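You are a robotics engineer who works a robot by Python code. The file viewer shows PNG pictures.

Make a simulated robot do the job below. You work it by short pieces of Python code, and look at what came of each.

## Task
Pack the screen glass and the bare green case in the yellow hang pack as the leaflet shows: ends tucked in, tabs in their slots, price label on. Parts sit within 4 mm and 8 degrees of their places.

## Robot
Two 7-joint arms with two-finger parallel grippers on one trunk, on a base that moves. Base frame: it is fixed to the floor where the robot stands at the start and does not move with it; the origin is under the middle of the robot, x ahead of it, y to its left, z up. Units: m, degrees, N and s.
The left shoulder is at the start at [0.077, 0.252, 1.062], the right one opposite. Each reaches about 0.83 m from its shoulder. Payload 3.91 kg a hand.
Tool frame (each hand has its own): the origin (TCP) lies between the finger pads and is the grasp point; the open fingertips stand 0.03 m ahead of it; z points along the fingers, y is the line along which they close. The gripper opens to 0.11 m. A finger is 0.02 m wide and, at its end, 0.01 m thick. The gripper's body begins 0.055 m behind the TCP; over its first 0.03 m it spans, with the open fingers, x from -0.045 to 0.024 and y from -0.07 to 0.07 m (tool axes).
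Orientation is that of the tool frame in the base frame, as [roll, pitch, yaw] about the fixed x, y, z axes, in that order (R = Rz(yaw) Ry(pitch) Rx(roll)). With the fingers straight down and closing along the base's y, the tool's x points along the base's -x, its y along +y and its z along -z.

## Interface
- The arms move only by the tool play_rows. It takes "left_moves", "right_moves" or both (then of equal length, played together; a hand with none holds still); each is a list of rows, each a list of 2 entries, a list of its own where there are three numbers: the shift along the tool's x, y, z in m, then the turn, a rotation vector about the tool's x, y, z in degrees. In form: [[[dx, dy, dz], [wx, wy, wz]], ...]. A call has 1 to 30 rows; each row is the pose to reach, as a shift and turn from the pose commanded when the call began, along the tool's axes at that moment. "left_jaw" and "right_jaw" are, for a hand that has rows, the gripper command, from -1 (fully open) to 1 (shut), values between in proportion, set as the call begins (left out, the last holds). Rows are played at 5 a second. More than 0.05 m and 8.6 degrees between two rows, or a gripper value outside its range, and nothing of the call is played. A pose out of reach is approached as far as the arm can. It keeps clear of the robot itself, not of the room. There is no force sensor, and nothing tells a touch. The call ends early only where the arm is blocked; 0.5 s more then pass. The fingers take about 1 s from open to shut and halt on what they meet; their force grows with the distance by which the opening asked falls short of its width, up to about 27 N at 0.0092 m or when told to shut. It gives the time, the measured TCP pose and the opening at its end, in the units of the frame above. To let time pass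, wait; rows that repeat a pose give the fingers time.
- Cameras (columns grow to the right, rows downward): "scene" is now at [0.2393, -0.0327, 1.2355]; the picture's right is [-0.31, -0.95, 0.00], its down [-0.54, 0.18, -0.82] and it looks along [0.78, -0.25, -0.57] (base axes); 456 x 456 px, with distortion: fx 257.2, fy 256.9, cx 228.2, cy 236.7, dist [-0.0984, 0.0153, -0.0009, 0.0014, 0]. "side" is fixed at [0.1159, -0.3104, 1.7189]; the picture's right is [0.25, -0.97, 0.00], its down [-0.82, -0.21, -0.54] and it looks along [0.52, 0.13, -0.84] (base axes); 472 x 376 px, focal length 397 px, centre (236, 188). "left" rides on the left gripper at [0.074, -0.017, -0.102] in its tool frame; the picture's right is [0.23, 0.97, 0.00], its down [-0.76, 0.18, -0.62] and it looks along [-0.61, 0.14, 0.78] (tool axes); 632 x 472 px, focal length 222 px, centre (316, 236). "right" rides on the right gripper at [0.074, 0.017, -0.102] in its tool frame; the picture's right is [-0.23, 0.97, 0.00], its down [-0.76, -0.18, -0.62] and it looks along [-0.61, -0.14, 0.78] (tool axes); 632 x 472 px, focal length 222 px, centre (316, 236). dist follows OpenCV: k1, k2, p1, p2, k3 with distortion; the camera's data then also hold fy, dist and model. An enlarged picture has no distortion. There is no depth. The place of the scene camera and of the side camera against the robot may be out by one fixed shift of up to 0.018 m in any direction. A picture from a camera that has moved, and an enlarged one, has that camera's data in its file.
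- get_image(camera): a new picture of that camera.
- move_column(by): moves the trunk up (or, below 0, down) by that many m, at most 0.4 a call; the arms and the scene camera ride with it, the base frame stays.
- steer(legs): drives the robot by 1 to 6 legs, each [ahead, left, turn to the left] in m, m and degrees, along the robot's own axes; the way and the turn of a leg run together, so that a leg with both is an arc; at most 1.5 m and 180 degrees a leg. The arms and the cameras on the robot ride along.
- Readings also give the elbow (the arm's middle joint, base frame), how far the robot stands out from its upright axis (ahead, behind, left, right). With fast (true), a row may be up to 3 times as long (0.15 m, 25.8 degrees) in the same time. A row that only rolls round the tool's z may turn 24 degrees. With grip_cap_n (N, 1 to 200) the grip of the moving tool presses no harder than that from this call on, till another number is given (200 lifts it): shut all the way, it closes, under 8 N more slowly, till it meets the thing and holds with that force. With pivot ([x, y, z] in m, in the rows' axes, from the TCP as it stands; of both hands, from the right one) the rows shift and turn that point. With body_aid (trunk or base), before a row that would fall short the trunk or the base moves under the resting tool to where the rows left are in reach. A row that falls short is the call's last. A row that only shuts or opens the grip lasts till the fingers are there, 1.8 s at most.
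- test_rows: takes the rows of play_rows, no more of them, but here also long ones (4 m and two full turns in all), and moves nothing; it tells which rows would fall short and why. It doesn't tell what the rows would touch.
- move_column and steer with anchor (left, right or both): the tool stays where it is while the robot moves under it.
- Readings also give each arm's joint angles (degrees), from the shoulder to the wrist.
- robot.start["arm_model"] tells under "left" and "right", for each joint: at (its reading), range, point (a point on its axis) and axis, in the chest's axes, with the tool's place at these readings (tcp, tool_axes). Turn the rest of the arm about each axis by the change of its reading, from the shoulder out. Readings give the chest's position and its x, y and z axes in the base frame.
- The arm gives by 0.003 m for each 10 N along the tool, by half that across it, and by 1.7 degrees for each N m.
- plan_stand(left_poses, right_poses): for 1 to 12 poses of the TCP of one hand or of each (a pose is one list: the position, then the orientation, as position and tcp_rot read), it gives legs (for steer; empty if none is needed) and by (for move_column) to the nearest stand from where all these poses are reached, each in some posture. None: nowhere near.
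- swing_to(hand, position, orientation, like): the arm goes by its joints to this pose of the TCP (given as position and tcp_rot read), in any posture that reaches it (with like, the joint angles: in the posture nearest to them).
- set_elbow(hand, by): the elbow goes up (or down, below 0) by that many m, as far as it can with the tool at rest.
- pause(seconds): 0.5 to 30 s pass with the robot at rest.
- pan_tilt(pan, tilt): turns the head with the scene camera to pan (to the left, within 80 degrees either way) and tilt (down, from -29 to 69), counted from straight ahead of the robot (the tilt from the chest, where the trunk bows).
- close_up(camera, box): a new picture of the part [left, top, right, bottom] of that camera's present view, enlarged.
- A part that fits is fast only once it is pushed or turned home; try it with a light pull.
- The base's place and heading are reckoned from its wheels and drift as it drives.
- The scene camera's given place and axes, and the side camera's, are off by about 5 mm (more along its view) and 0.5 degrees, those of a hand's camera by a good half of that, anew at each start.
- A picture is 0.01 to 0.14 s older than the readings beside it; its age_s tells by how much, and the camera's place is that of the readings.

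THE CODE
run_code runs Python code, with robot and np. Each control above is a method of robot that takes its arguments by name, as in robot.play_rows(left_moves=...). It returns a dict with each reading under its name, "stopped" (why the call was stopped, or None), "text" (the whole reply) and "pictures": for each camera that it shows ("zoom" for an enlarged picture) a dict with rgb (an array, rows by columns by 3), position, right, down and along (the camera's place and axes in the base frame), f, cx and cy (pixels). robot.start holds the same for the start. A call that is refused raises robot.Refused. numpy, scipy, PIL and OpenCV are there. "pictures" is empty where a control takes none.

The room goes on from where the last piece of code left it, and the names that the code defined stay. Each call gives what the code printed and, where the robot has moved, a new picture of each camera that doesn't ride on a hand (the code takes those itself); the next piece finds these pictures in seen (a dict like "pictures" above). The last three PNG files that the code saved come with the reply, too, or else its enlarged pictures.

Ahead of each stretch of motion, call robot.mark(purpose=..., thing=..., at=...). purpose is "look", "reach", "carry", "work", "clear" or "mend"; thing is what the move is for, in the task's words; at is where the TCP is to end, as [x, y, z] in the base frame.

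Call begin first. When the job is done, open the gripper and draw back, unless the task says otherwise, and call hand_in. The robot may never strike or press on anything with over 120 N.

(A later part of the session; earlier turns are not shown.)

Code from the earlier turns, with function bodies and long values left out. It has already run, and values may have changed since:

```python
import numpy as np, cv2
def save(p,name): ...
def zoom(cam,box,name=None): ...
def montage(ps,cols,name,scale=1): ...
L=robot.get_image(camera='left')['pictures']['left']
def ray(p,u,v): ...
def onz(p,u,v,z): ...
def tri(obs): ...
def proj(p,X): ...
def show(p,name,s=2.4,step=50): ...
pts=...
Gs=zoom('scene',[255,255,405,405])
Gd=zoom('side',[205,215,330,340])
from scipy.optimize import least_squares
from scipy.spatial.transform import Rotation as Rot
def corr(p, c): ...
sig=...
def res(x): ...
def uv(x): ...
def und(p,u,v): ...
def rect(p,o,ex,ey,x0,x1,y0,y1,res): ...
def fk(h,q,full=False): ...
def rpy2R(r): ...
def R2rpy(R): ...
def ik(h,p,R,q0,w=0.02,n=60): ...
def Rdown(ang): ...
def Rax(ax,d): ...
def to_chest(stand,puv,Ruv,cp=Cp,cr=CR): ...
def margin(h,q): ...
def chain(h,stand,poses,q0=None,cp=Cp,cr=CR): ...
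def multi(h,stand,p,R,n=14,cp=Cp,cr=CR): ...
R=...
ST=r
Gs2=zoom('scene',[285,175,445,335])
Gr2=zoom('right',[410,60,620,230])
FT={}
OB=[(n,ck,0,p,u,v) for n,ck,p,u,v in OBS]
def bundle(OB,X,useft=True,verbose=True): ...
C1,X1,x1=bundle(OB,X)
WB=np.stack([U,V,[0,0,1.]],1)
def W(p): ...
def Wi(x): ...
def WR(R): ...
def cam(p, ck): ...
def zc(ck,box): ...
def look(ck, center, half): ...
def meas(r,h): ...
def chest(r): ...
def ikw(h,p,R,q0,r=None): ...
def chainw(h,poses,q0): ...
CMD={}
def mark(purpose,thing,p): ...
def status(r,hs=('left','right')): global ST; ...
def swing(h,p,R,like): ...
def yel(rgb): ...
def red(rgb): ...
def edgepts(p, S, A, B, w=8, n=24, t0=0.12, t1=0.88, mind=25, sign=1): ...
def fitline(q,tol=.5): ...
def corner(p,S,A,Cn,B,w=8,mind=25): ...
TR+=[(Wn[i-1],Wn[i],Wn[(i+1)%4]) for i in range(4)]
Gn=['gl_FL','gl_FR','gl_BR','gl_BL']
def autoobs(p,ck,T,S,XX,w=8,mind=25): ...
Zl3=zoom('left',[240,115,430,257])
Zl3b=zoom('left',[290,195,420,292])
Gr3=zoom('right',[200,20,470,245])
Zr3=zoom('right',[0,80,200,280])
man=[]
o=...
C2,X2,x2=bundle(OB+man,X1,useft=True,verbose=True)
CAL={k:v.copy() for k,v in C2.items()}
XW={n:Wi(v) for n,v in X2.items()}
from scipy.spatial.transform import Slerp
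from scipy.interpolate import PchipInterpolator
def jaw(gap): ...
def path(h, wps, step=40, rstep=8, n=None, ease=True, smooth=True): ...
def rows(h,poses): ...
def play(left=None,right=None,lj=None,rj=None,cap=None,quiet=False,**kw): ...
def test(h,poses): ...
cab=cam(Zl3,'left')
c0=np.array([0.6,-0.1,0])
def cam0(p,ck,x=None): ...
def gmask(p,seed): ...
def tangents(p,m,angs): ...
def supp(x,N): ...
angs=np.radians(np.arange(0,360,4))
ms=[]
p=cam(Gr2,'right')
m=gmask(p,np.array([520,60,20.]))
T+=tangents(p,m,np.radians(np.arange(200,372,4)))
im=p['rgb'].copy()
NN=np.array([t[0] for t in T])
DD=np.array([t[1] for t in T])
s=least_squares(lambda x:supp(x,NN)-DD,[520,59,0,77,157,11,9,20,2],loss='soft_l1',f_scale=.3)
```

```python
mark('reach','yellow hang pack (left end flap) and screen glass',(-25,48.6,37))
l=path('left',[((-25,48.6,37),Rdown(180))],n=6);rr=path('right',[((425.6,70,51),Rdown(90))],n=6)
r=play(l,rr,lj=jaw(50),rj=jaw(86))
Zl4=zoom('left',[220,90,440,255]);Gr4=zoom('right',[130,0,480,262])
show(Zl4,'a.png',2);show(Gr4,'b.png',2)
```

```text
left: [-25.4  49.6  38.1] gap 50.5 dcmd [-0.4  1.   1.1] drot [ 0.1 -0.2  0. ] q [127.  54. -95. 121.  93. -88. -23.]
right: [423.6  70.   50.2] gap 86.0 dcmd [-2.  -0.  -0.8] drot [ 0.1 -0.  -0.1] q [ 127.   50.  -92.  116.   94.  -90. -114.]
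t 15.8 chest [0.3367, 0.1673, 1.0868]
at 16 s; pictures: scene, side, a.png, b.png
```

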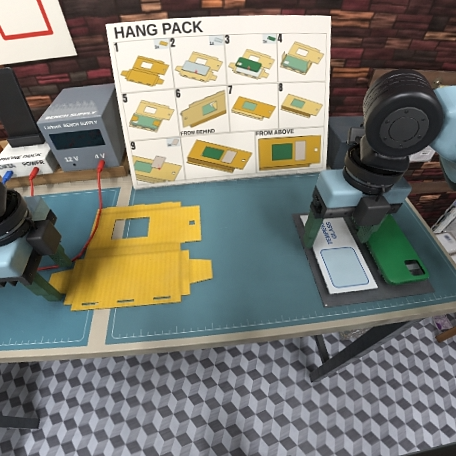

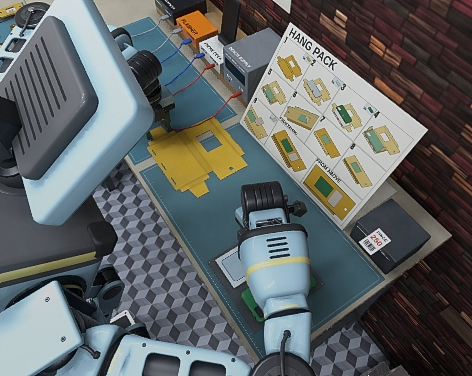

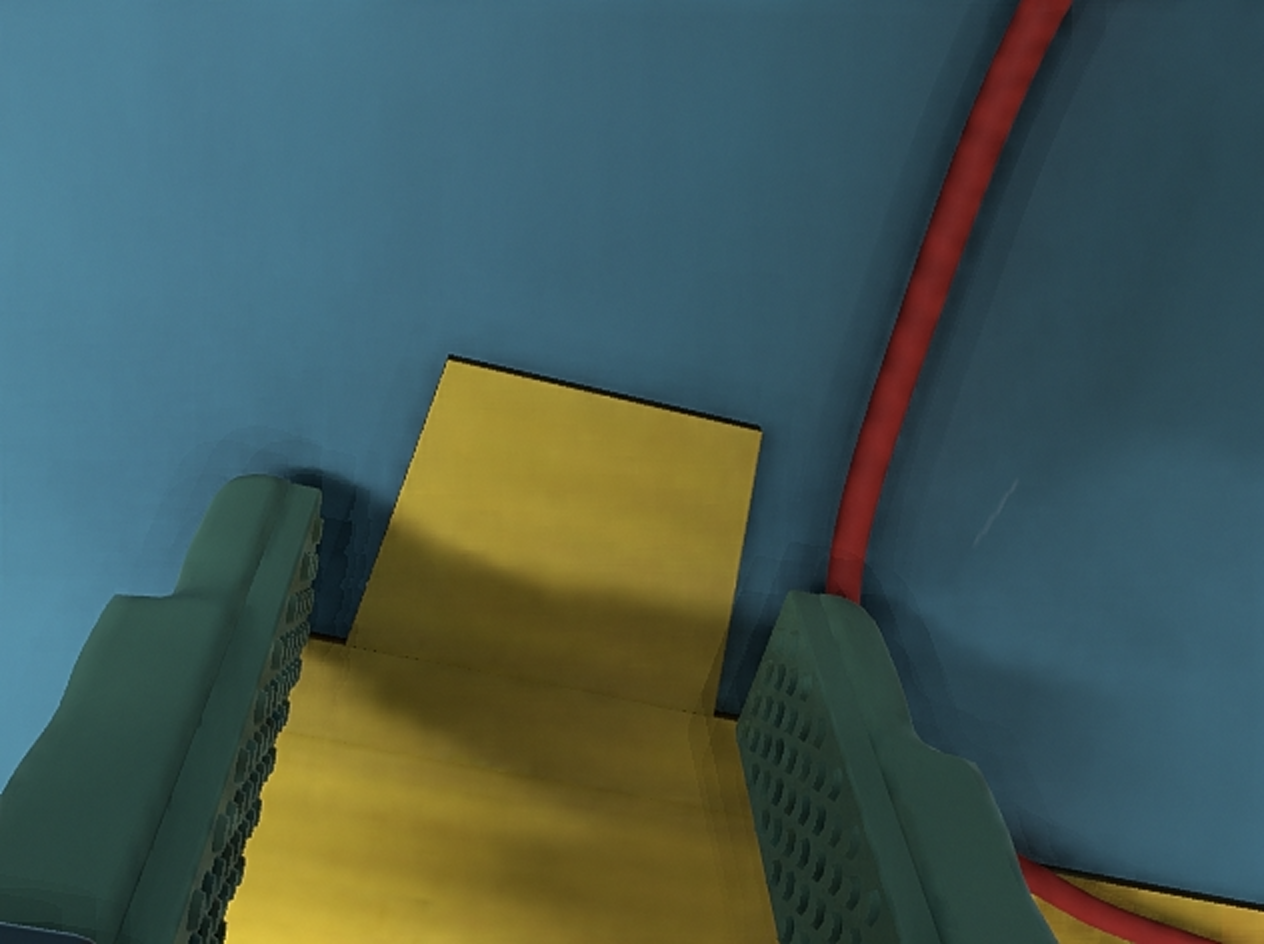

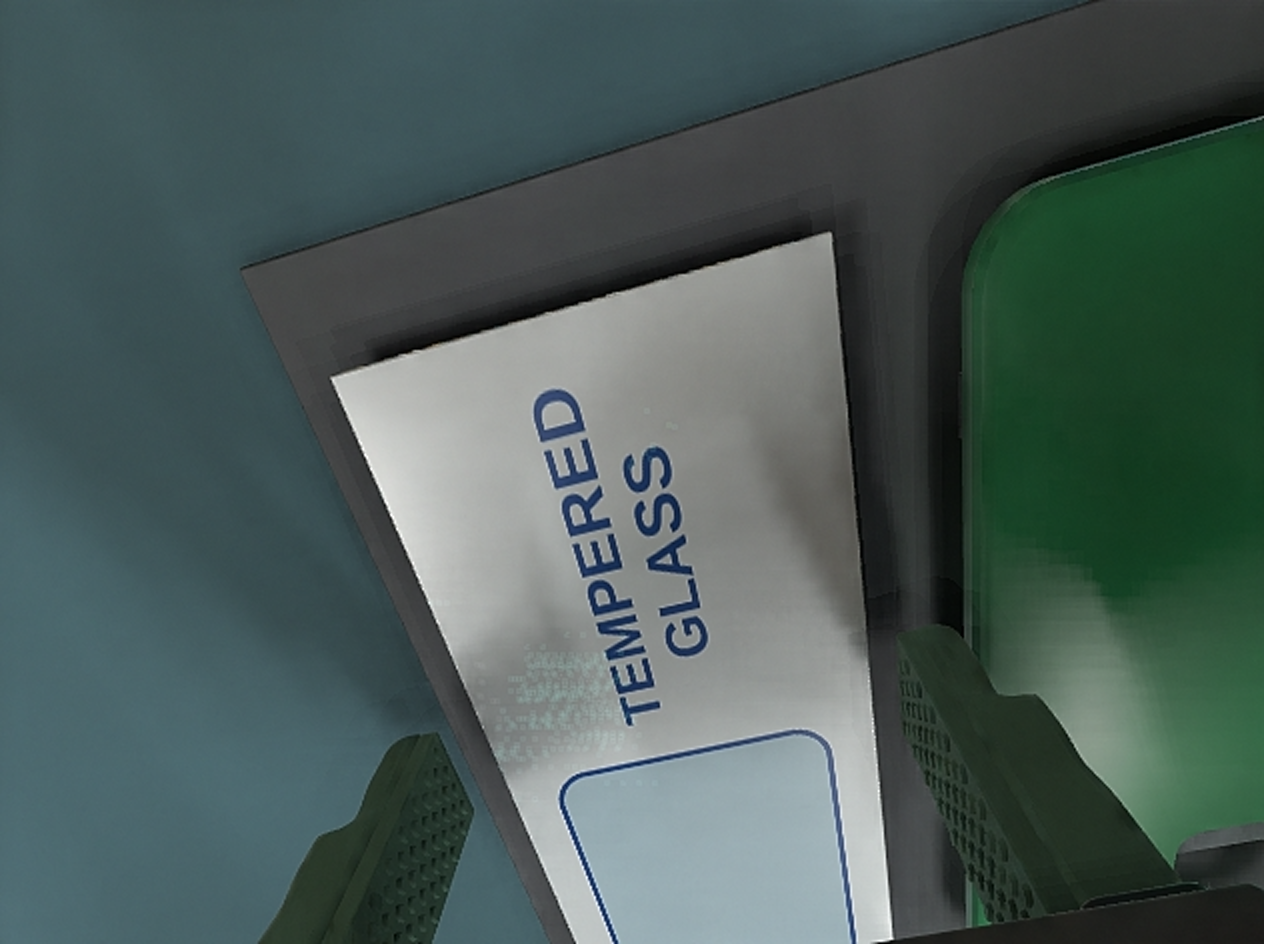

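```python
pl=cam(Zl4,'left');pr=cam(Gr4,'right')
dd=dict(flapL_F=(447,360),flapL_B=(762,432),flapLroot_F=(346,645),flapLroot_B=(714,716))
for n,q in dd.items(): print(n,np.round(onz(pl,q[0]/2,q[1]/2,1.2),1),np.round(XW[n],1))
zt=meas(ST,'left')[0][2]-29.8
for q in [(321,490),(789,592),(736,728)]: print('tip',np.round(onz(pl,q[0]/2,q[1]/2,zt),1))
d2=dict(gl_BL=(331,378),gl_BR=(831,232))
for n,q in d2.items(): print(n,np.round(onz(pr,q[0]/2,q[1]/2,11.5),1),np.round(XW[n],1))
print(np.round(onz(pr,893/2,938/2,11.5),1),np.round(onz(pr,576/2,940/2,11.5),1))
zt=meas(ST,'right')[0][2]-29.8
for q in [(438,734),(474,810),(898,635)]: print('tip',np.round(onz(pr,q[0]/2,q[1]/2,zt),1))
man2=[(n,'left',1,Zl4,q[0]/2,q[1]/2) for n,q in dd.items()]+[(n,'right',1,Gr4,q[0]/2,q[1]/2) for n,q in d2.items()]
print(robot.get_image(camera='left')['text'])
```

```text
flapL_F [-50.8  30.7   1.2] [-49.1  31.6   1.2]
flapL_B [-51.   64.6   1.2] [-49.3  65.5   1.2]
flapLroot_F [-15.1  24.9   1.2] [-13.5  25.8   1.2]
flapLroot_B [-15.3  70.7   1.2] [-13.8  71.6   1.2]
tip [-37.2  20.3   8.3]
tip [-37.   71.6   8.3]
tip [-18.6  71.6   8.3]
gl_BL [385.7 137.9  11.5] [386.6 137.6  11.4]
gl_BR [463.9 138.4  11.5] [464.2 137.8  11.5]
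[464.3  -5.6  11.5] [386.5  11.7  11.5]
tip [380.5  79.1  20.4]
tip [380.6  60.6  20.4]
tip [468.2  79.3  20.4]
taken
at 16 s; pictures: none, as the robot has not moved
```

```python
g=robot.get_image(camera='left');print(g.keys())
def intool(p,h,r):
    Pt=np.array(r[h+'_position']);Rt=rpy2R(r[h+'_tcp_rot'])
    return np.round(Rt.T@(p['position']-Pt)*1000,1),np.round(Rt.T@p['right'],4),np.round(Rt.T@p['along'],4)
print(intool(robot.start['pictures'].get('left',L),'left',robot.start))
print(intool(Zl4,'left',ST),intool(g['pictures']['left'],'left',ST))
print(intool(R,'right',robot.start) if isinstance(R,dict) else '')
print(intool(Gr4,'right',ST),intool(robot.get_image(camera='right')['pictures']['right'],'right',ST))
Zl5=zoom('left',[220,90,440,255]);print(np.abs(Zl5['rgb'].astype(int)-Zl4['rgb']).mean(),Zl5['position']-Zl4['position'])
print(cv2.phaseCorrelate(yel(Zl4['rgb'])[150:380,180:420].copy(),yel(Zl5['rgb'])[150:380,180:420].copy()))
print([k for k in dir(robot) if not k.startswith('_')])
```

```text
dict_keys(['stopped', 'text', 'taken', 'pictures'])
(array([  74.2,  -16.8, -102.6]), array([ 0.2259,  0.9741, -0.    ]), array([-0.6068,  0.1407,  0.7823]))
(array([  73.4,  -20.1, -101. ]), array([ 0.2275,  0.9737, -0.0009]), array([-0.6057,  0.1422,  0.783 ])) (array([  73.4,  -20.1, -101. ]), array([ 0.2275,  0.9737, -0.0009]), array([-0.6057,  0.1422,  0.783 ]))

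(array([  73.1,   18.3, -102.7]), array([-0.2274,  0.9738,  0.0011]), array([-0.6067, -0.1427,  0.782 ])) (array([  73.1,   18.3, -102.7]), array([-0.2274,  0.9738,  0.0011]), array([-0.6067, -0.1427,  0.782 ]))
1.8976636808982337 [0. 0. 0.]
((0.018638631606478384, -0.0015112166426689555), 0.9307567189799415)
['Refused', 'start']
at 16 s; pictures: 088_zoom.png
```

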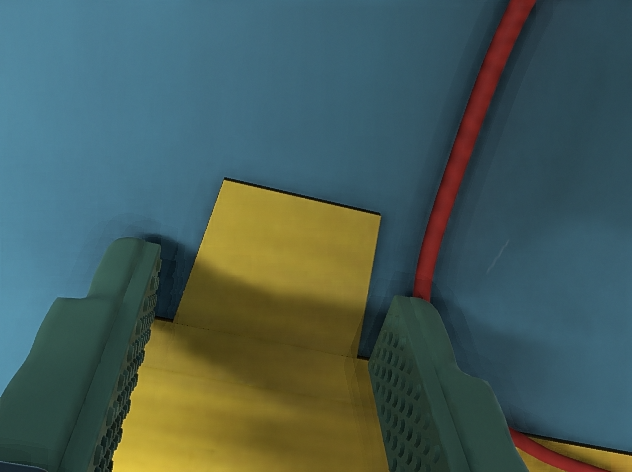

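```python
NOM={}
for h,sy in (('left',-1),('right',1)):
    a=np.array([-0.6067,-sy*0.1417,0.7822]);a/=np.linalg.norm(a);rt=np.array([-sy*0.2274,0.9738,0]);rt-=a*(rt@a);rt/=np.linalg.norm(rt)
    NOM[h]=dict(position=np.array([0.074,sy*0.017,-0.102]),right=rt,down=np.cross(a,rt),along=a)
def toolcam(p,h,c=None):
    q=dict(p);q.update(NOM[h]);return corr(q,CAL[h] if c is None else c)
FT2=[(h,p,a,c,sx,sy,g) for h in FT for p,a,c,sx,sy,Pt,Rt,g in FT[h]]
FT2+=[('left',Zl4,321/2,490/2,1,-1,.0505),('left',Zl4,789/2,592/2,1,1,.0505),('left',Zl4,736/2,728/2,-1,1,.0505),('right',Gr4,438/2,734/2,1,-1,.086),('right',Gr4,474/2,810/2,-1,-1,.086),('right',Gr4,898/2,635/2,1,1,.086)]
def bundle2(OB,X):
    names=sorted(set(o[0] for o in OB));cams=['scene','side','right','left']
    sg=dict(sig);sg['right']=sg['left']=[.002,.002,.005]+[np.radians(.25)]*3
    groups={}
    for o in OB: groups.setdefault((o[1],o[2],id(o[3])),[]).append(o)
    pk=lambda p:tuple(np.round(p['position'],4))
    poses=sorted(set(pk(o[3]) for o in OB if o[1]!='side'));NP=37+3*len(poses)
    def campic(x,ck,ep,p):
        q=corr(p,x[6*cams.index(ck):6*cams.index(ck)+6])
        if ck!='side': i=37+3*poses.index(pk(p));q['position']=q['position']+x[i:i+3]
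        if ck=='scene' and ep==0: q['position']=q['position']+x[27:30]
        if ep==0:
            Rz=Rax([0,0,1],np.degrees(x[26]));q['position']=c0+Rz@(q['position']-c0)+[x[24],x[25],0]
            for k in ('right','down','along'): q[k]=Rz@q[k]
        return q
    def res(x):
        XX=x[NP:].reshape(-1,3);r=[]
        for (ck,ep,_),g in groups.items():
            q=campic(x,ck,ep,g[0][3]);idx=[names.index(o[0]) for o in g]
            r+=list(((proj(q,XX[idx])-np.array([o[4:6] for o in g]))/0.5).ravel())
        for i,c in enumerate(cams): r+=list(x[6*i:6*i+6]/sg[c])
        r+=list(x[24:27]/[.02,.02,.03])+list(x[27:30]/.006)+list(x[37:NP]/.001)
        for i,n in enumerate(names):
            if n in pts: r.append((XX[i,2]-x[30])/0.0002)
            elif n.startswith('gl'): r.append((XX[i,2]-x[31])/0.0002)
            elif n.startswith('pl'): r.append((XX[i,2]-x[32])/0.0002)
        r+=list((x[33:37]-[0.0,0.0095,0.03,0])/[.002,.001,.0005,.0007])
        for h,p,a,c,sx,sy,g in FT2:
            i=cams.index(h);r+=list((proj(toolcam(p,h,x[6*i:6*i+6]),[x[33]+sx*x[34],sy*(g/2+x[36]),x[35]])-[a,c])/1.5)
        return np.array(r)
    x0=np.concatenate([np.zeros(30),[.86,.871,.86,0,.0095,.03,0],np.zeros(3*len(poses))]+[X[n] for n in names])
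    s=least_squares(res,x0,loss='soft_l1',x_scale=0.001);x=s.x
    sd=np.sqrt(np.diag(np.linalg.inv(s.jac.T@s.jac)))
    C={c:x[6*i:6*i+6] for i,c in enumerate(cams)}
    print('cost',s.cost,len(s.fun),'odo',x[24:27],x[27:30],'z',x[30:33],sd[30:33],'tip',x[33:37],sd[33:37],'sd pt',sd[NP:NP+3]);print(np.round(x[37:NP].reshape(-1,3)*1000,1).tolist())
    for i,c in enumerate(cams): print(c,C[c][:3],np.degrees(C[c][3:]),sd[6*i:6*i+3])
    print('tip res',np.round(s.fun[-2*len(FT2):]*1.5,1))
    return C,{n:x[NP+3*i:NP+3*i+3] for i,n in enumerate(names)},x
C3,X3,x3=bundle2(OB+man+man2,X2)
CAL={k:v.copy() for k,v in C3.items()};XW={n:Wi(v) for n,v in X3.items()}
for n in ['base_FL','base_FR','flapL_F','flapL_B','flapLroot_F','flapLroot_B','gl_FL','gl_FR','gl_BL','gl_BR']: print(n,np.round(XW[n],1))
def hcam(p,h,pose=None):
    # hand picture placed at the commanded pose, working axes (mm)
    P_,R_=pose or CMD[h];q=toolcam(p,h);q['position']=P_+R_@q['position']*1000
    for k in ('right','down','along'): q[k]=R_@q[k]
    return q
def pnp_shift(q,obs,yaw=True):
    # shift (and yaw) of the model points as seen from q
    Xs=np.array([o[0] for o in obs],float);c=Xs.mean(0);px=np.array([o[1] for o in obs],float)
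    f=lambda x:np.append((proj(q,(Xs-c)@Rax([0,0,1],x[3]).T+c+x[:3])-px).ravel(),x[3]*(1e-3 if yaw else 100))
    s=least_squares(f,np.zeros(4));return np.round(s.x,2),round(float(np.abs(s.fun).max()),2)
print(pnp_shift(hcam(Zl4,'left'),[(XW[n],np.array(q)/2) for n,q in dd.items()]))
print(pnp_shift(hcam(Gr4,'right'),[(XW[n],np.array(q)/2) for n,q in d2.items()]))
```

```text
cost 99.9829240346719 567 odo [-0.0001 -0.0013 -0.0001] [-0.0041 -0.001  -0.0018] z [0.8607 0.8713 0.8606] [0.0012 0.0012 0.0012] tip [0.0012 0.0095 0.0299 0.0005] [0.0007 0.0001 0.0005 0.0004] sd pt [0.0007 0.0008 0.0012]
[[-0.6, -0.0, 0.6], [-0.1, -0.0, -0.0], [0.1, 0.1, -1.3], [0.1, -0.1, -0.0], [0.4, 0.4, 0.1], [-0.3, 0.4, -0.5], [-0.6, -0.3, 0.3], [0.3, -1.5, 0.2], [0.7, 0.5, 0.3]]
scene [ 0.0061 -0.0003  0.0069] [0.2395 0.0634 0.1734] [0.0013 0.0013 0.0014]
side [0.0064 0.002  0.0077] [ 0.2575 -0.2829  0.0917] [0.002  0.0022 0.0019]
right [-0.0001 -0.     -0.0034] [0.1664 0.1698 0.0413] [0.0002 0.0007 0.0009]
left [ 0.0006 -0.0005  0.0075] [-0.3708  0.1163  0.1999] [0.0004 0.0008 0.0009]
tip res [ 0.4 -0.6 -0.4  1.4 -0.3 -1.2  0.9  2.2  0.2  0.7 -0.7 -3.2 -1.6  0.6
  0.3 -1.2  1.   1.   0.6 -0.3  0.1  1.1 -0.2 -1.   0.3  0.1 -0.5 -0.6]
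base_FL [ 0.3 -2.4  1.4]
base_FR [167.   -2.1   1.5]
flapL_F [-49.1  32.4   1.5]
flapL_B [-49.2  66.2   1.5]
flapLroot_F [-13.5  26.5   1.5]
flapLroot_B [-13.7  72.3   1.5]
gl_FL [386.6 -19.8  12. ]
gl_FR [464.4 -19.8  12. ]
gl_BL [386.6 137.7  12.1]
gl_BR [464.1 137.8  12.1]
(array([-0.91,  0.7 , -0.26, -0.03]), 0.12)
(array([0.87, 1.37, 0.61, 0.17]), 0.0)
at 16 s; pictures: none, as the robot has not moved
```

```python
mark('reach','yellow hang pack (left end flap)',(-26,50.05,28.6))
r=play(path('left',[((-26,50.05,28.6),Rdown(180))],n=3),quiet=True)
Zl5=zoom('left',[260,140,400,245]);show(Zl5,'a.png',2)
q=hcam(Zl5,'left');S=yel(Zl5['rgb'])
def autoc(q,S,T,M,w=14,mind=20):
    o=[]
    for a,c,b in T:
        z=corner(q,S,M[a],M[c],M[b],w,mind)
        if z is not None: o.append((M[c],z,c))
    return o
o=autoc(q,S,TR,XW,20);print([(k[2],np.round(k[1],1)) for k in o]);print(pnp_shift(q,o))
```

```text
left: [-26.3  49.1  33.6] gap 50.0 dcmd [-0.3 -1.   5. ] drot [ 0.7 -0.3  0. ] q [126.  54. -95. 121.  92. -87. -23.]
t 16.5 chest [0.3355, 0.1674, 1.0862]
[]
code28:57: RuntimeWarning: Mean of empty slice.
  Xs=np.array([o[0] for o in obs],float);c=Xs.mean(0);px=np.array([o[1] for o in obs],float)
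numpy/_core/_methods.py:144: RuntimeWarning: invalid value encountered in scalar divide
  ret = ret.dtype.type(ret / rcount)
Traceback (most recent call last):
  File "code29", line 11, in <module>
    o=autoc(q,S,TR,XW,20);print([(k[2],np.round(k[1],1)) for k in o]);print(pnp_shift(q,o))
                                                                            ~~~~~~~~~^^^^^
  File "code28", line 59, in pnp_shift
    s=least_squares(f,np.zeros(4));return np.round(s.x,2),round(float(np.abs(s.fun).max()),2)
  File "code28", line 58, in <lambda>
    f=lambda x:np.append((proj(q,(Xs-c)@Rax([0,0,1],x[3]).T+c+x[:3])-px).ravel(),x[3]*(1e-3 if yaw else 100))
                                 ~~~~~~^~~~~~~~~~~~~~~~~~~~
ValueError: matmul: Input operand 1 has a mismatch in its core dimension 0, with gufunc signature (n?,k),(k,m?)->(n?,m?) (size 3 is different from 0)
at 17 s; pictures: scene, side, a.png
```

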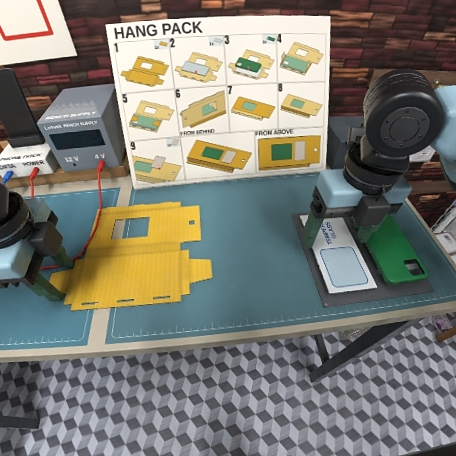

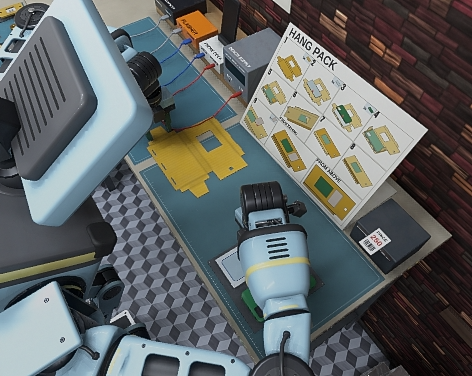

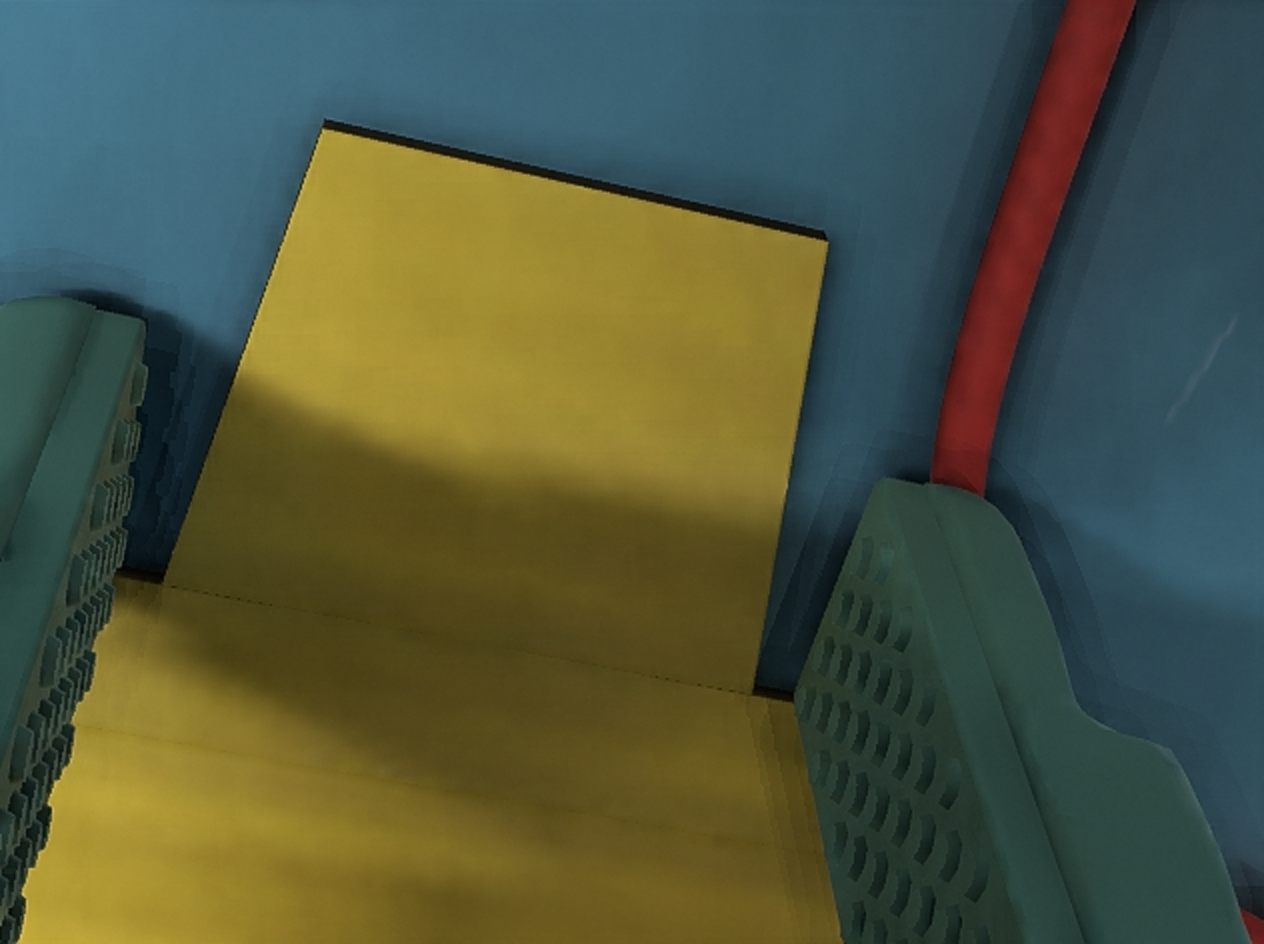

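```python
pose=(np.array([-26,50.05,33.6]),Rax([1,0,0],.7)@Rdown(180))
q=hcam(Zl5,'left',pose)
d5=dict(flapL_F=(323,128),flapL_B=(828,241),flapLroot_F=(163,584),flapLroot_B=(753,694))
sh,e=pnp_shift(q,[(XW[n],np.array(v)/2) for n,v in d5.items()]);print(sh,e,'tip above table',33.6-sh[2]-29.9-0.0)
q['position']=q['position']-sh[:3]
for v in [(1100,5),(1020,215),(975,400),(960,480)]: print('cable now',np.round(onz(q,v[0]/2,v[1]/2,2),1))
q4=hcam(Zl4,'left',(np.array([-25,48.6,37])-[-0.91,.7,-.26],Rdown(180)))
for v in [(1045,5),(940,255),(895,400),(858,520),(845,590)]: print('cable before',np.round(onz(q4,v[0]/2,v[1]/2,2),1))
a=look('scene',(0,130,0),45);b=look('side',(0,130,0),45);c=zoom('left',[410,225,540,322])
montage([a,b,c],2,'a.png',1.4)
```

```text
[-2.1   1.52 -0.3  -0.06] 0.26 tip above table 4.0
cable now [-67.2  77.5   2. ]
cable now [-53.8  77.8   2. ]
cable now [-40.8  79.8   2. ]
cable now [-34.7  81.    2. ]
cable before [-91.   77.7   2. ]
cable before [-70.   77.2   2. ]
cable before [-55.7  78.5   2. ]
cable before [-42.3  79.7   2. ]
cable before [-33.9  81.5   2. ]
at 17 s; pictures: a.png
```

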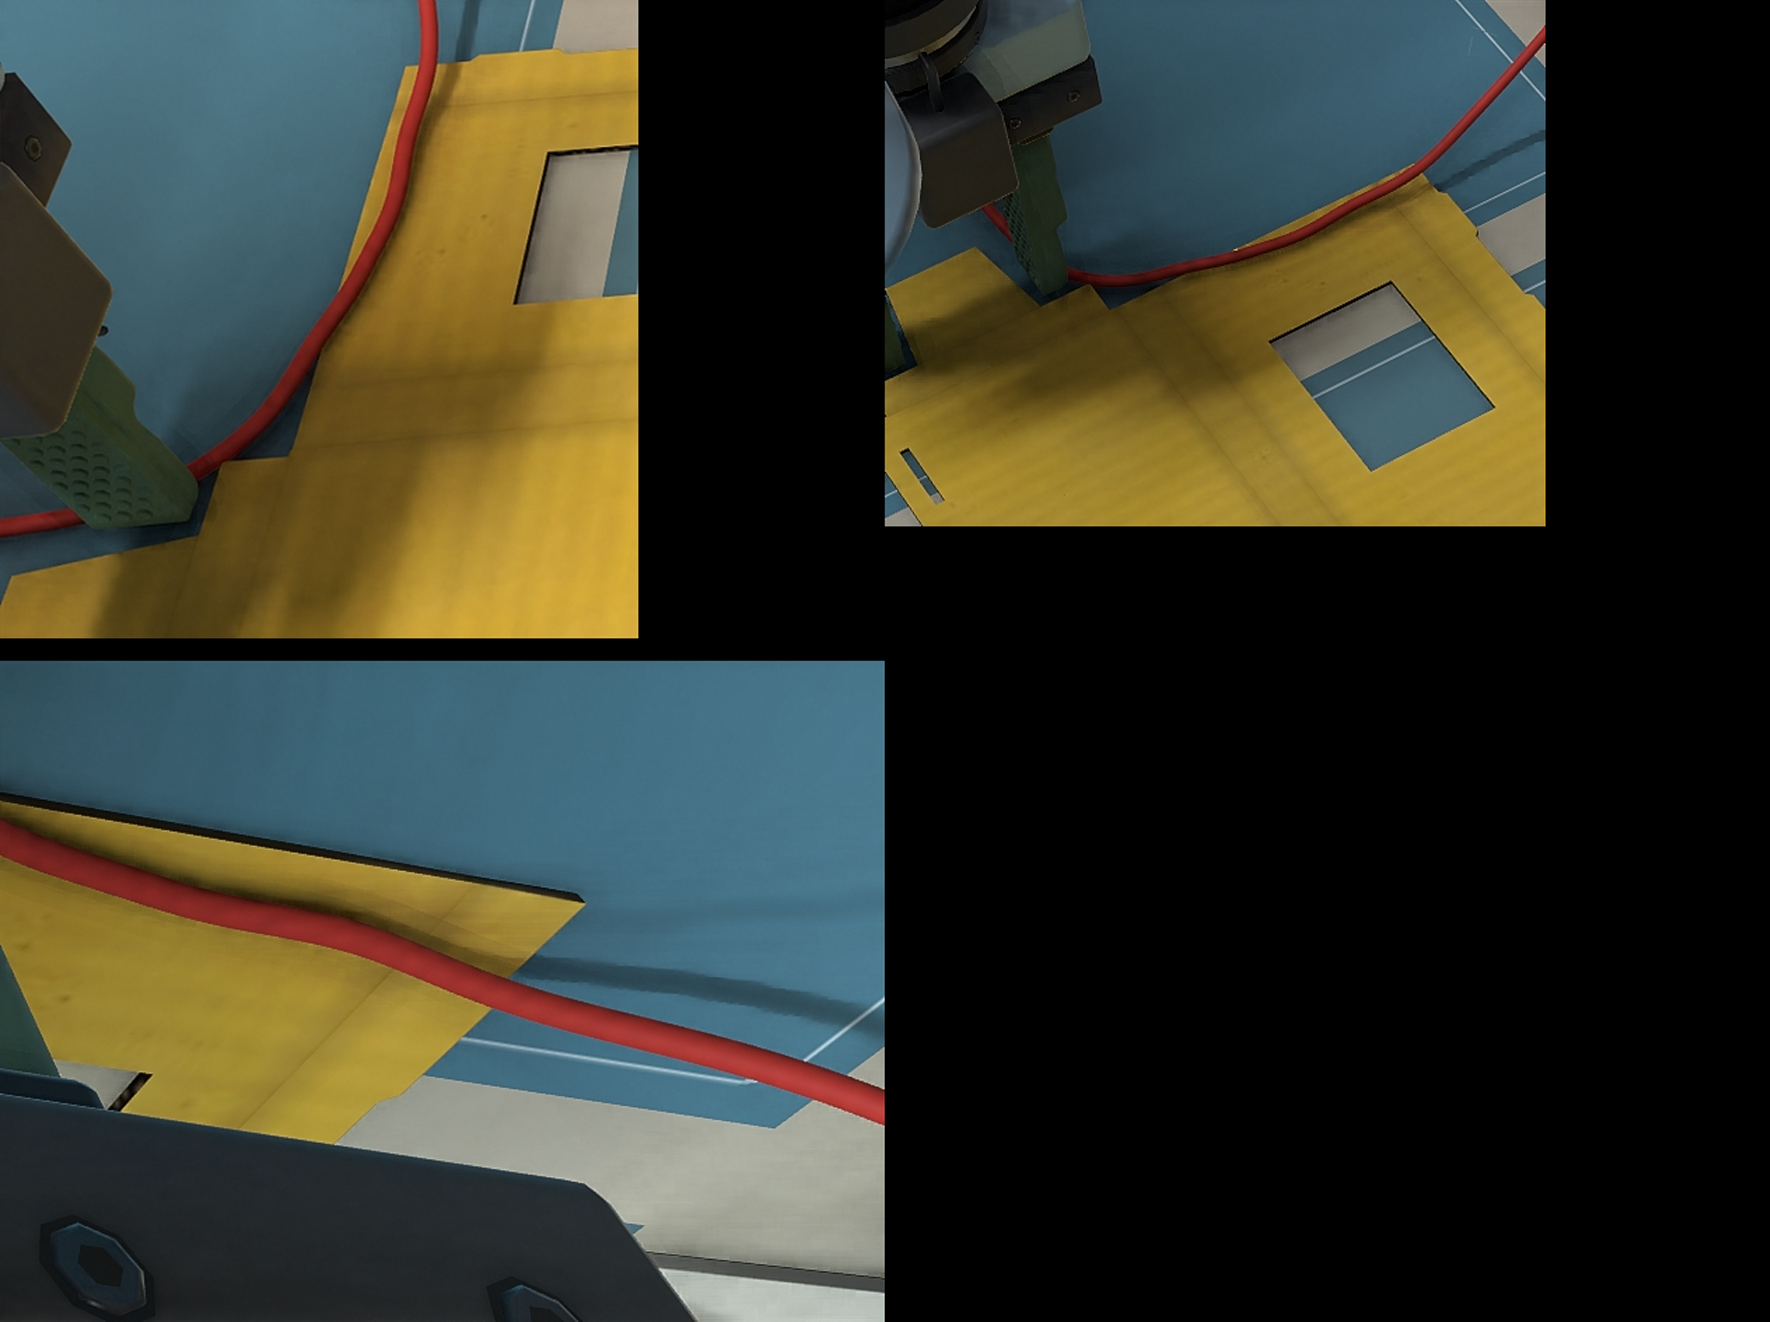

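```python
mark('mend','red lead (lift the finger off it)',(-36,48,62))
r=play(path('left',[((-26,50,40),Rdown(180)),((-36,48,62),Rdown(180))],n=3),quiet=True)
mark('reach','screen glass',(426.3,72,38.9))
r=play(right=path('right',[((426.3,72,38.9),Rdown(90))],n=3),quiet=True)
r=play(right=[CMD['right']],rj=1.0,cap=10,quiet=True)
Gr5=zoom('right',[130,0,480,262]);show(Gr5,'a.png',2)
a=look('scene',(426,70,12),60);show(a,'b.png',2)
```

```text
left: [-35.2  46.6  61.3] gap 50.5 dcmd [ 0.8 -1.4 -0.7] drot [ 0.1 -0.2  0. ] q [129.  55. -92. 121.  96. -91. -24.]
t 17.7 chest [0.3369, 0.1671, 1.0849]
right: [425.1  72.5  39.4] gap 86.0 dcmd [-1.2  0.5  0.5] drot [ 0.1 -0.  -0.1] q [ 125.   50.  -92.  116.   92.  -89. -115.]
t 18.8 chest [0.3369, 0.1671, 1.0849]
right: [425.   72.5  39.5] gap 77.4 dcmd [-1.3  0.5  0.6] drot [ 0.1 -0.  -0.1] q [ 125.   50.  -92.  116.   92.  -89. -115.]
t 20.1 chest [0.337, 0.1671, 1.0849]
at 20 s; pictures: scene, side, a.png, b.png
```

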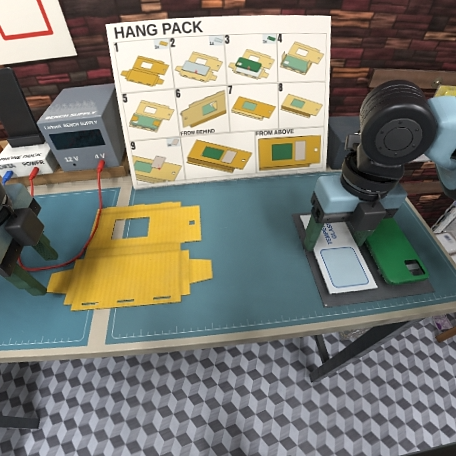

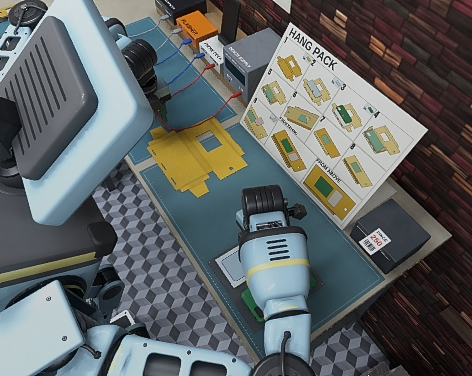

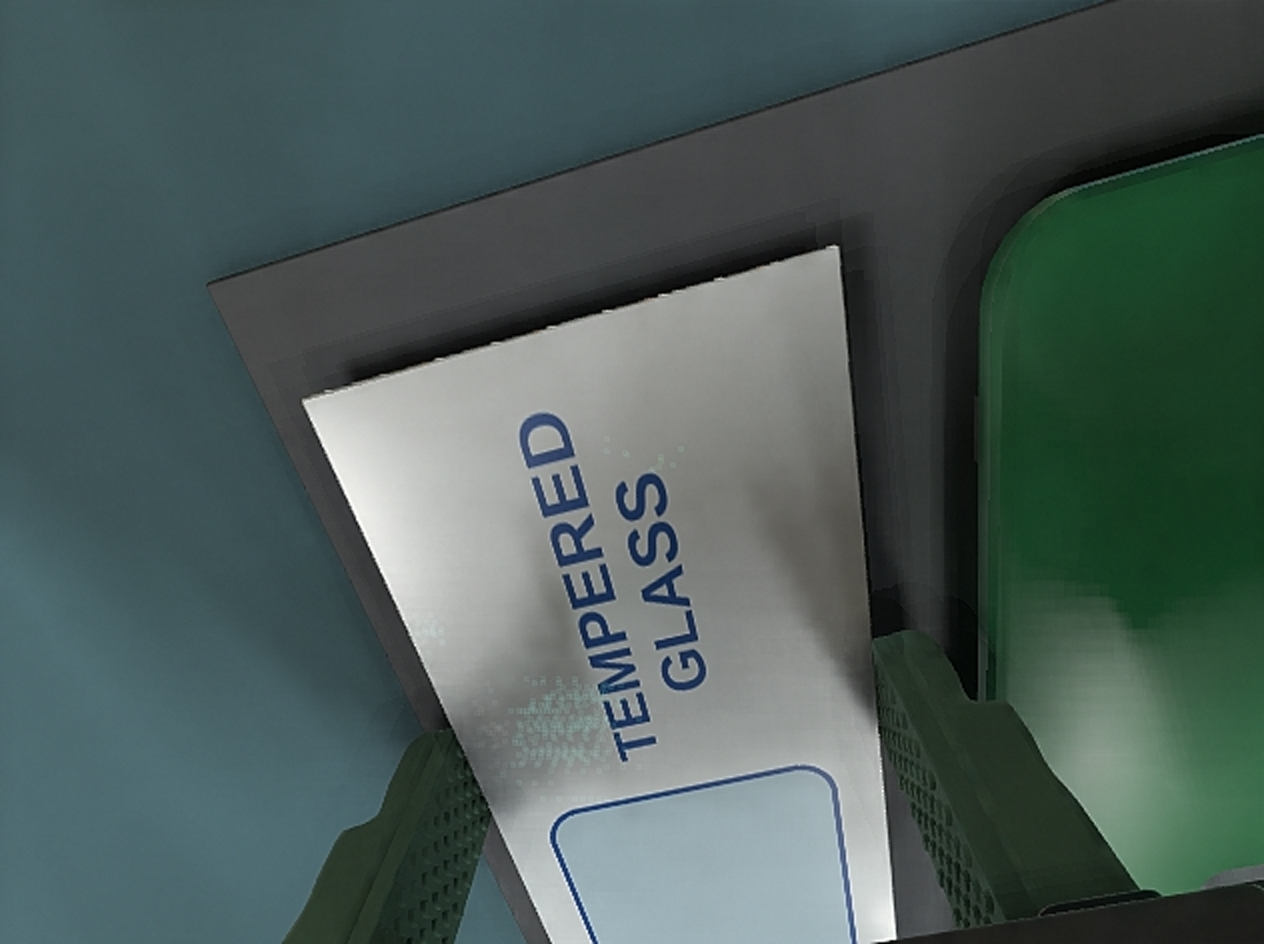

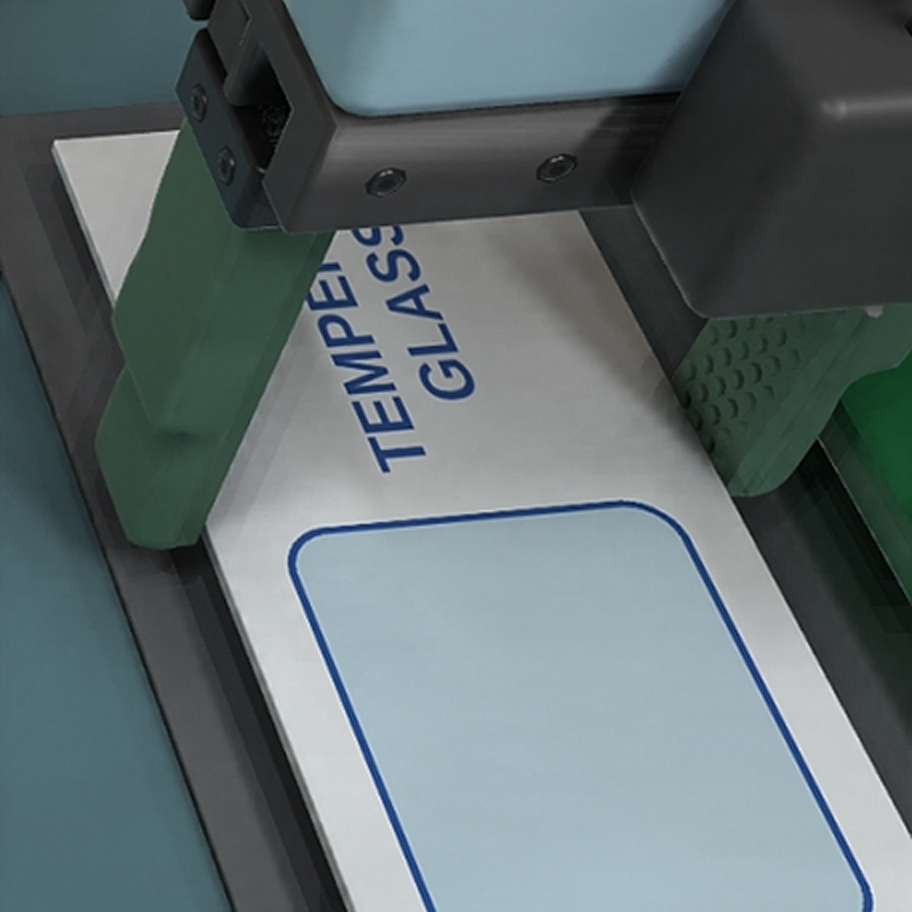

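```python
q=hcam(Gr5,'right');sh,e=pnp_shift(q,[(XW['gl_BL'],np.array((302,401))/2),(XW['gl_BR'],np.array((838,245))/2)]);print(sh,e)
zt=12.05+sh[2];print(np.round(onz(q,897/2,938/2,zt),1),np.round(onz(q,552/2,940/2,zt),1),np.round(onz(q,302/2,401/2,zt),1),np.round(onz(q,838/2,245/2,zt),1))
gc=np.mean([XW[n] for n in Gn],0)+sh[:3];GT=CMD['right'][1].T@(gc-CMD['right'][0]);print('glass top centre in tool',GT)
pc=(XW['flapLroot_F']+XW['flapLroot_B']+XW['flapRroot_F']+XW['flapRroot_B'])/4;print('pack centre',pc)
tp=pc-Rdown(0)@GT;tp[2]=46;print(tp)
ps=path('right',[((424,72,62),Rdown(90)),((330,62,85),Rdown(55)),((170,52,78),Rdown(6)),((tp[0]+4,tp[1],58),Rdown(0)),(tp,Rdown(0))]);print(len(ps));test('right',ps)
```

```text
[0.55 2.3  0.03 0.25] 0.0
[465.2   9.7  12.1] [387.8  27.3  12.1] [387.1 139.8  12.1] [464.7 140.3  12.1]
glass top centre in tool [-10.7088  -0.333   26.815 ]
pack centre [83.7045 49.5437  1.4272]
[94.4133 49.2107 46.    ]
15
every row is in reach
at 20 s; pictures: scene, side
```

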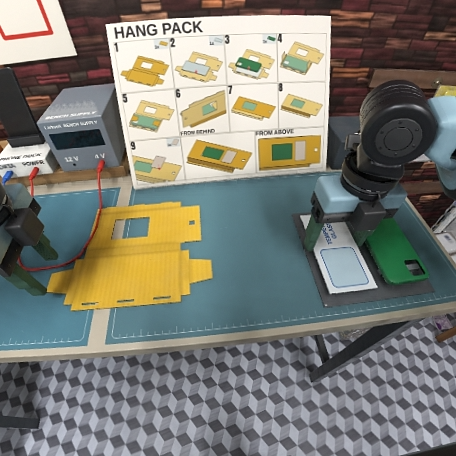

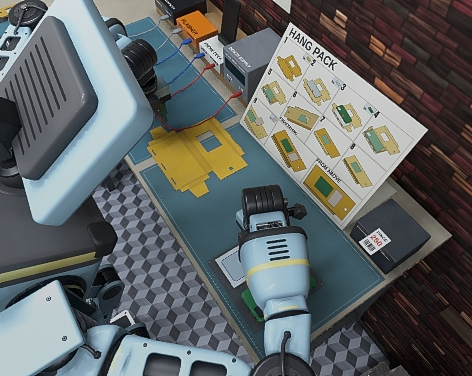

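```python
mark('carry','screen glass',(tp[0],tp[1],31.5))
r=play(right=ps)
Zr6=zoom('right',[110,0,520,306]);show(Zr6,'a.png',2)
a=look('scene',(84,60,5),120);show(a,'b.png',2.5)
```

```text
left: [-35.2  46.6  61.7] gap 50.5 dcmd [ 0.8 -1.4 -0.3] drot [ 0.1 -0.2  0. ] q [130.  55. -93. 121.  96. -91. -24.]
right: [95.2 48.6 43.6] gap 77.4 dcmd [ 0.8 -0.6 -2.4] drot [-0.   0.2  0.4] q [130.  -4. -96.  84.  99. -84.  -2.]
t 23.6 chest [0.3365, 0.166, 1.0844]
at 24 s; pictures: scene, side, a.png, b.png
```

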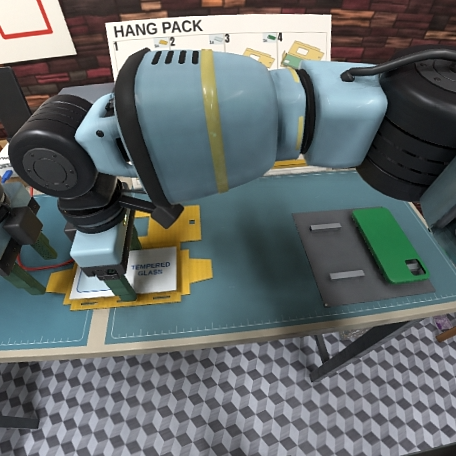

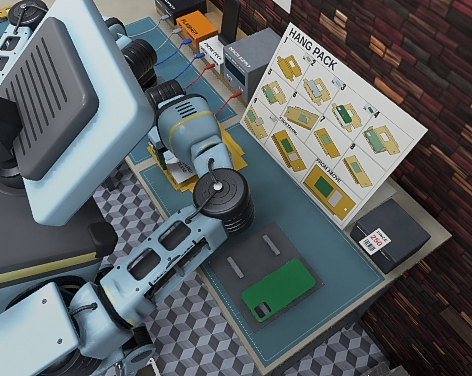

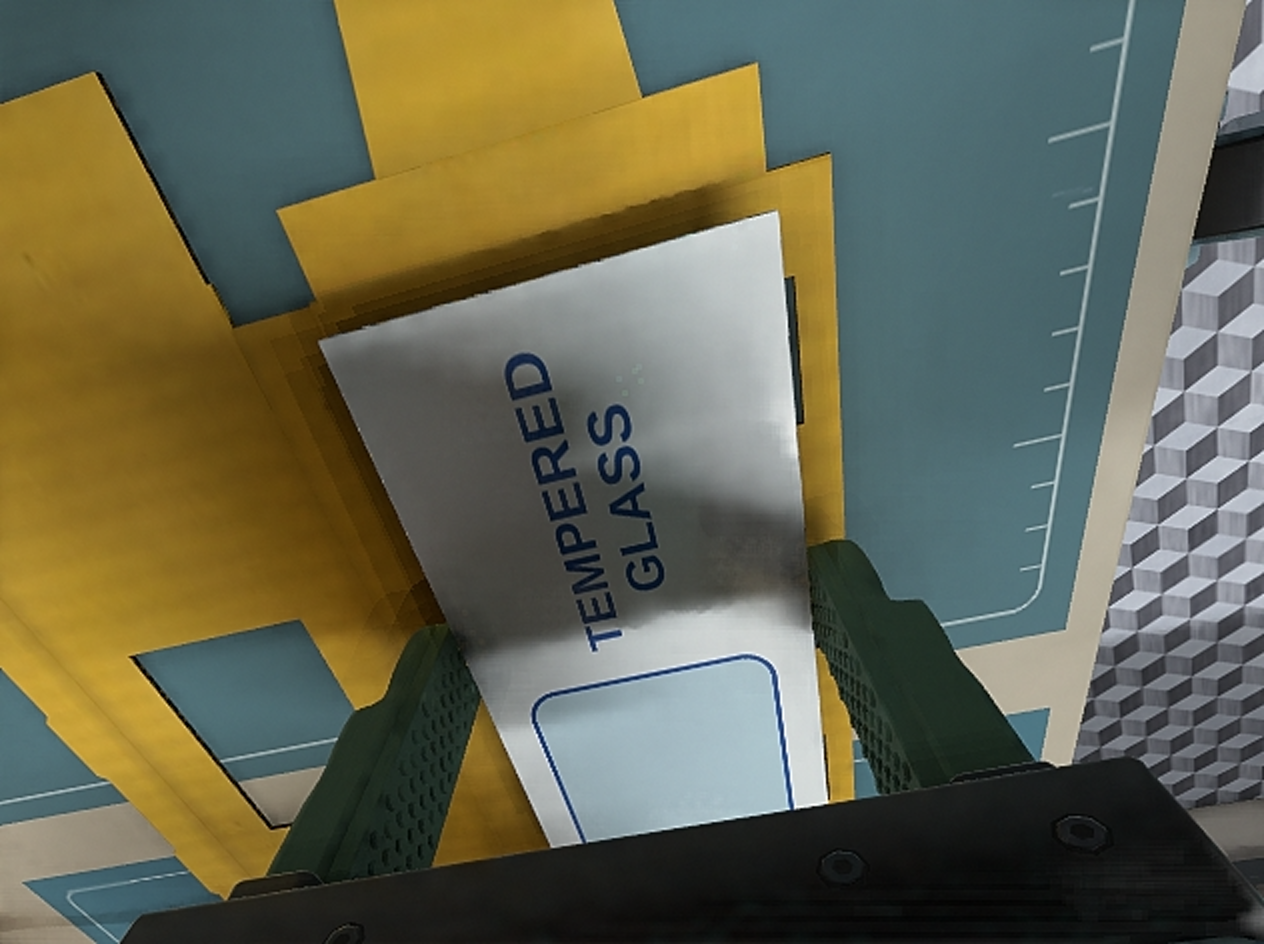

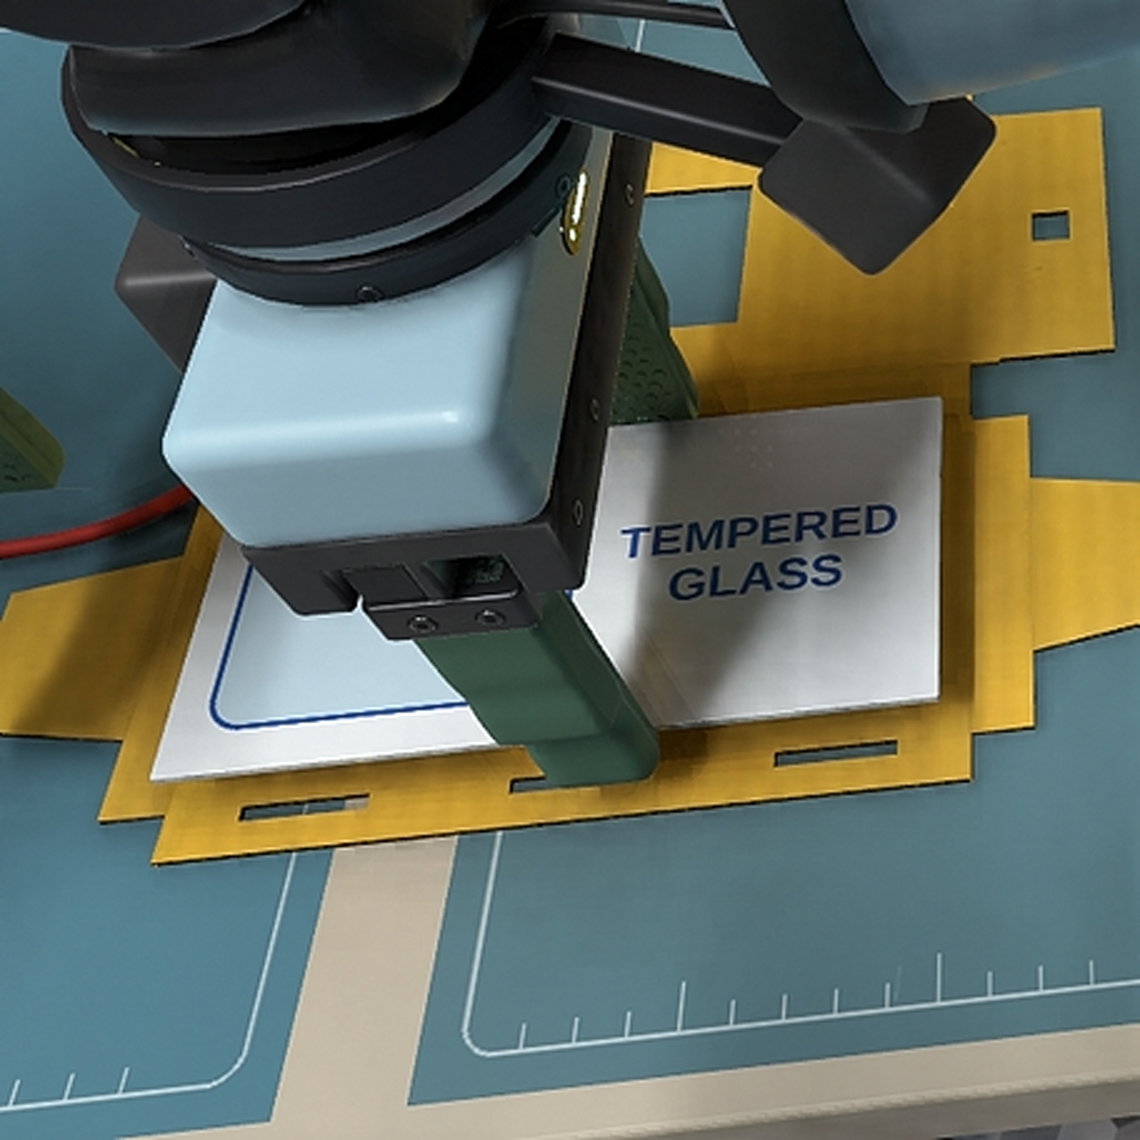

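```python
q=hcam(Zr6,'right')
d6=dict(wallR_B=(276,211),flapRroot_B=(375,180),flapRroot_F=(642,98),wallR_F=(758,64),base_Rn=(766,172),base_FR=(831,155),hang_F=(96,73),win_FR=(302,620),win_BR=(131,656),win_BL=(271,829),spine_R1=(232,328))
sh,e=pnp_shift(q,[(XW[n],np.array(v)/2) for n,v in d6.items()]);print('pack',sh,e)
c=np.mean([XW[n] for n in d6],0);pcs=(pc-c)@Rax([0,0,1],sh[3]).T+c+sh[:3];print('pack centre',pcs)
zg=CMD['right'][0][2]-GT[2]
for v in [(318,341),(778,211),(829,800),(552,846)]: print(np.round(onz(q,v[0]/2,v[1]/2,zg),1))
print('glass centre',CMD['right'][0]+CMD['right'][1]@GT)
sa=a
for v in [(149,779),(938,696),(941,398)]: print('scene glass',np.round(onz(sa,v[0]/2.5,v[1]/2.5,zg-sh[2]),1))
for v in [(151,862),(972,775),(1029,415)]: print('scene pack',np.round(onz(sa,v[0]/2.5,v[1]/2.5,1.45),1))
```

```text
pack [ 0.33  1.36  1.76 -0.33] 1.9
pack centre [83.849  51.3033  3.1872]
[162.5  88.4  19.2]
[162.5  10.8  19.2]
[33.1 10.  19.2]
[32.6 87.7 19.2]
glass centre [83.7045 49.5437 19.185 ]
scene glass [ 4.5  8.1 17.4]
scene glass [162.6   9.1  17.4]
scene glass [162.   86.3  17.4]
scene pack [ 0.  -2.4  1.4]
scene pack [167.4  -1.8   1.4]
scene pack [180.8  90.8   1.4]
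at 24 s; pictures: none, as the robot has not moved
```

```python
tp2=np.array([tp[0]+0.15,tp[1]+2.1,32.9]);Rp=Rdown(-0.55)
r=play(right=path('right',[(tp2,Rp)],n=4),quiet=True)
Zr7=zoom('right',[110,0,520,306]);q=hcam(Zr7,'right');S=yel(Zr7['rgb'])
M={n:v+sh[:3] for n,v in XW.items()};o=autoc(q,S,TR,M,12);print([k[2] for k in o],pnp_shift(q,[(XW[k[2]],k[1]) for k in o]))
show(Zr7,'a.png',2)
```

```text
right: [95.3 50.2 32.8] gap 77.4 dcmd [ 0.7 -1.2 -0.1] drot [ 0.   0.2 -0.1] q [128.  -4. -96.  84.  98. -84.  -2.]
t 24.5 chest [0.3366, 0.1659, 1.0845]
['base_FR', 'base_Rn', 'wallR_F', 'flapRroot_B', 'wallR_B', 'win_BR', 'win_FR'] (array([ 0.2 ,  2.12,  0.16, -0.23]), 1.34)
at 24 s; pictures: scene, side, a.png
```

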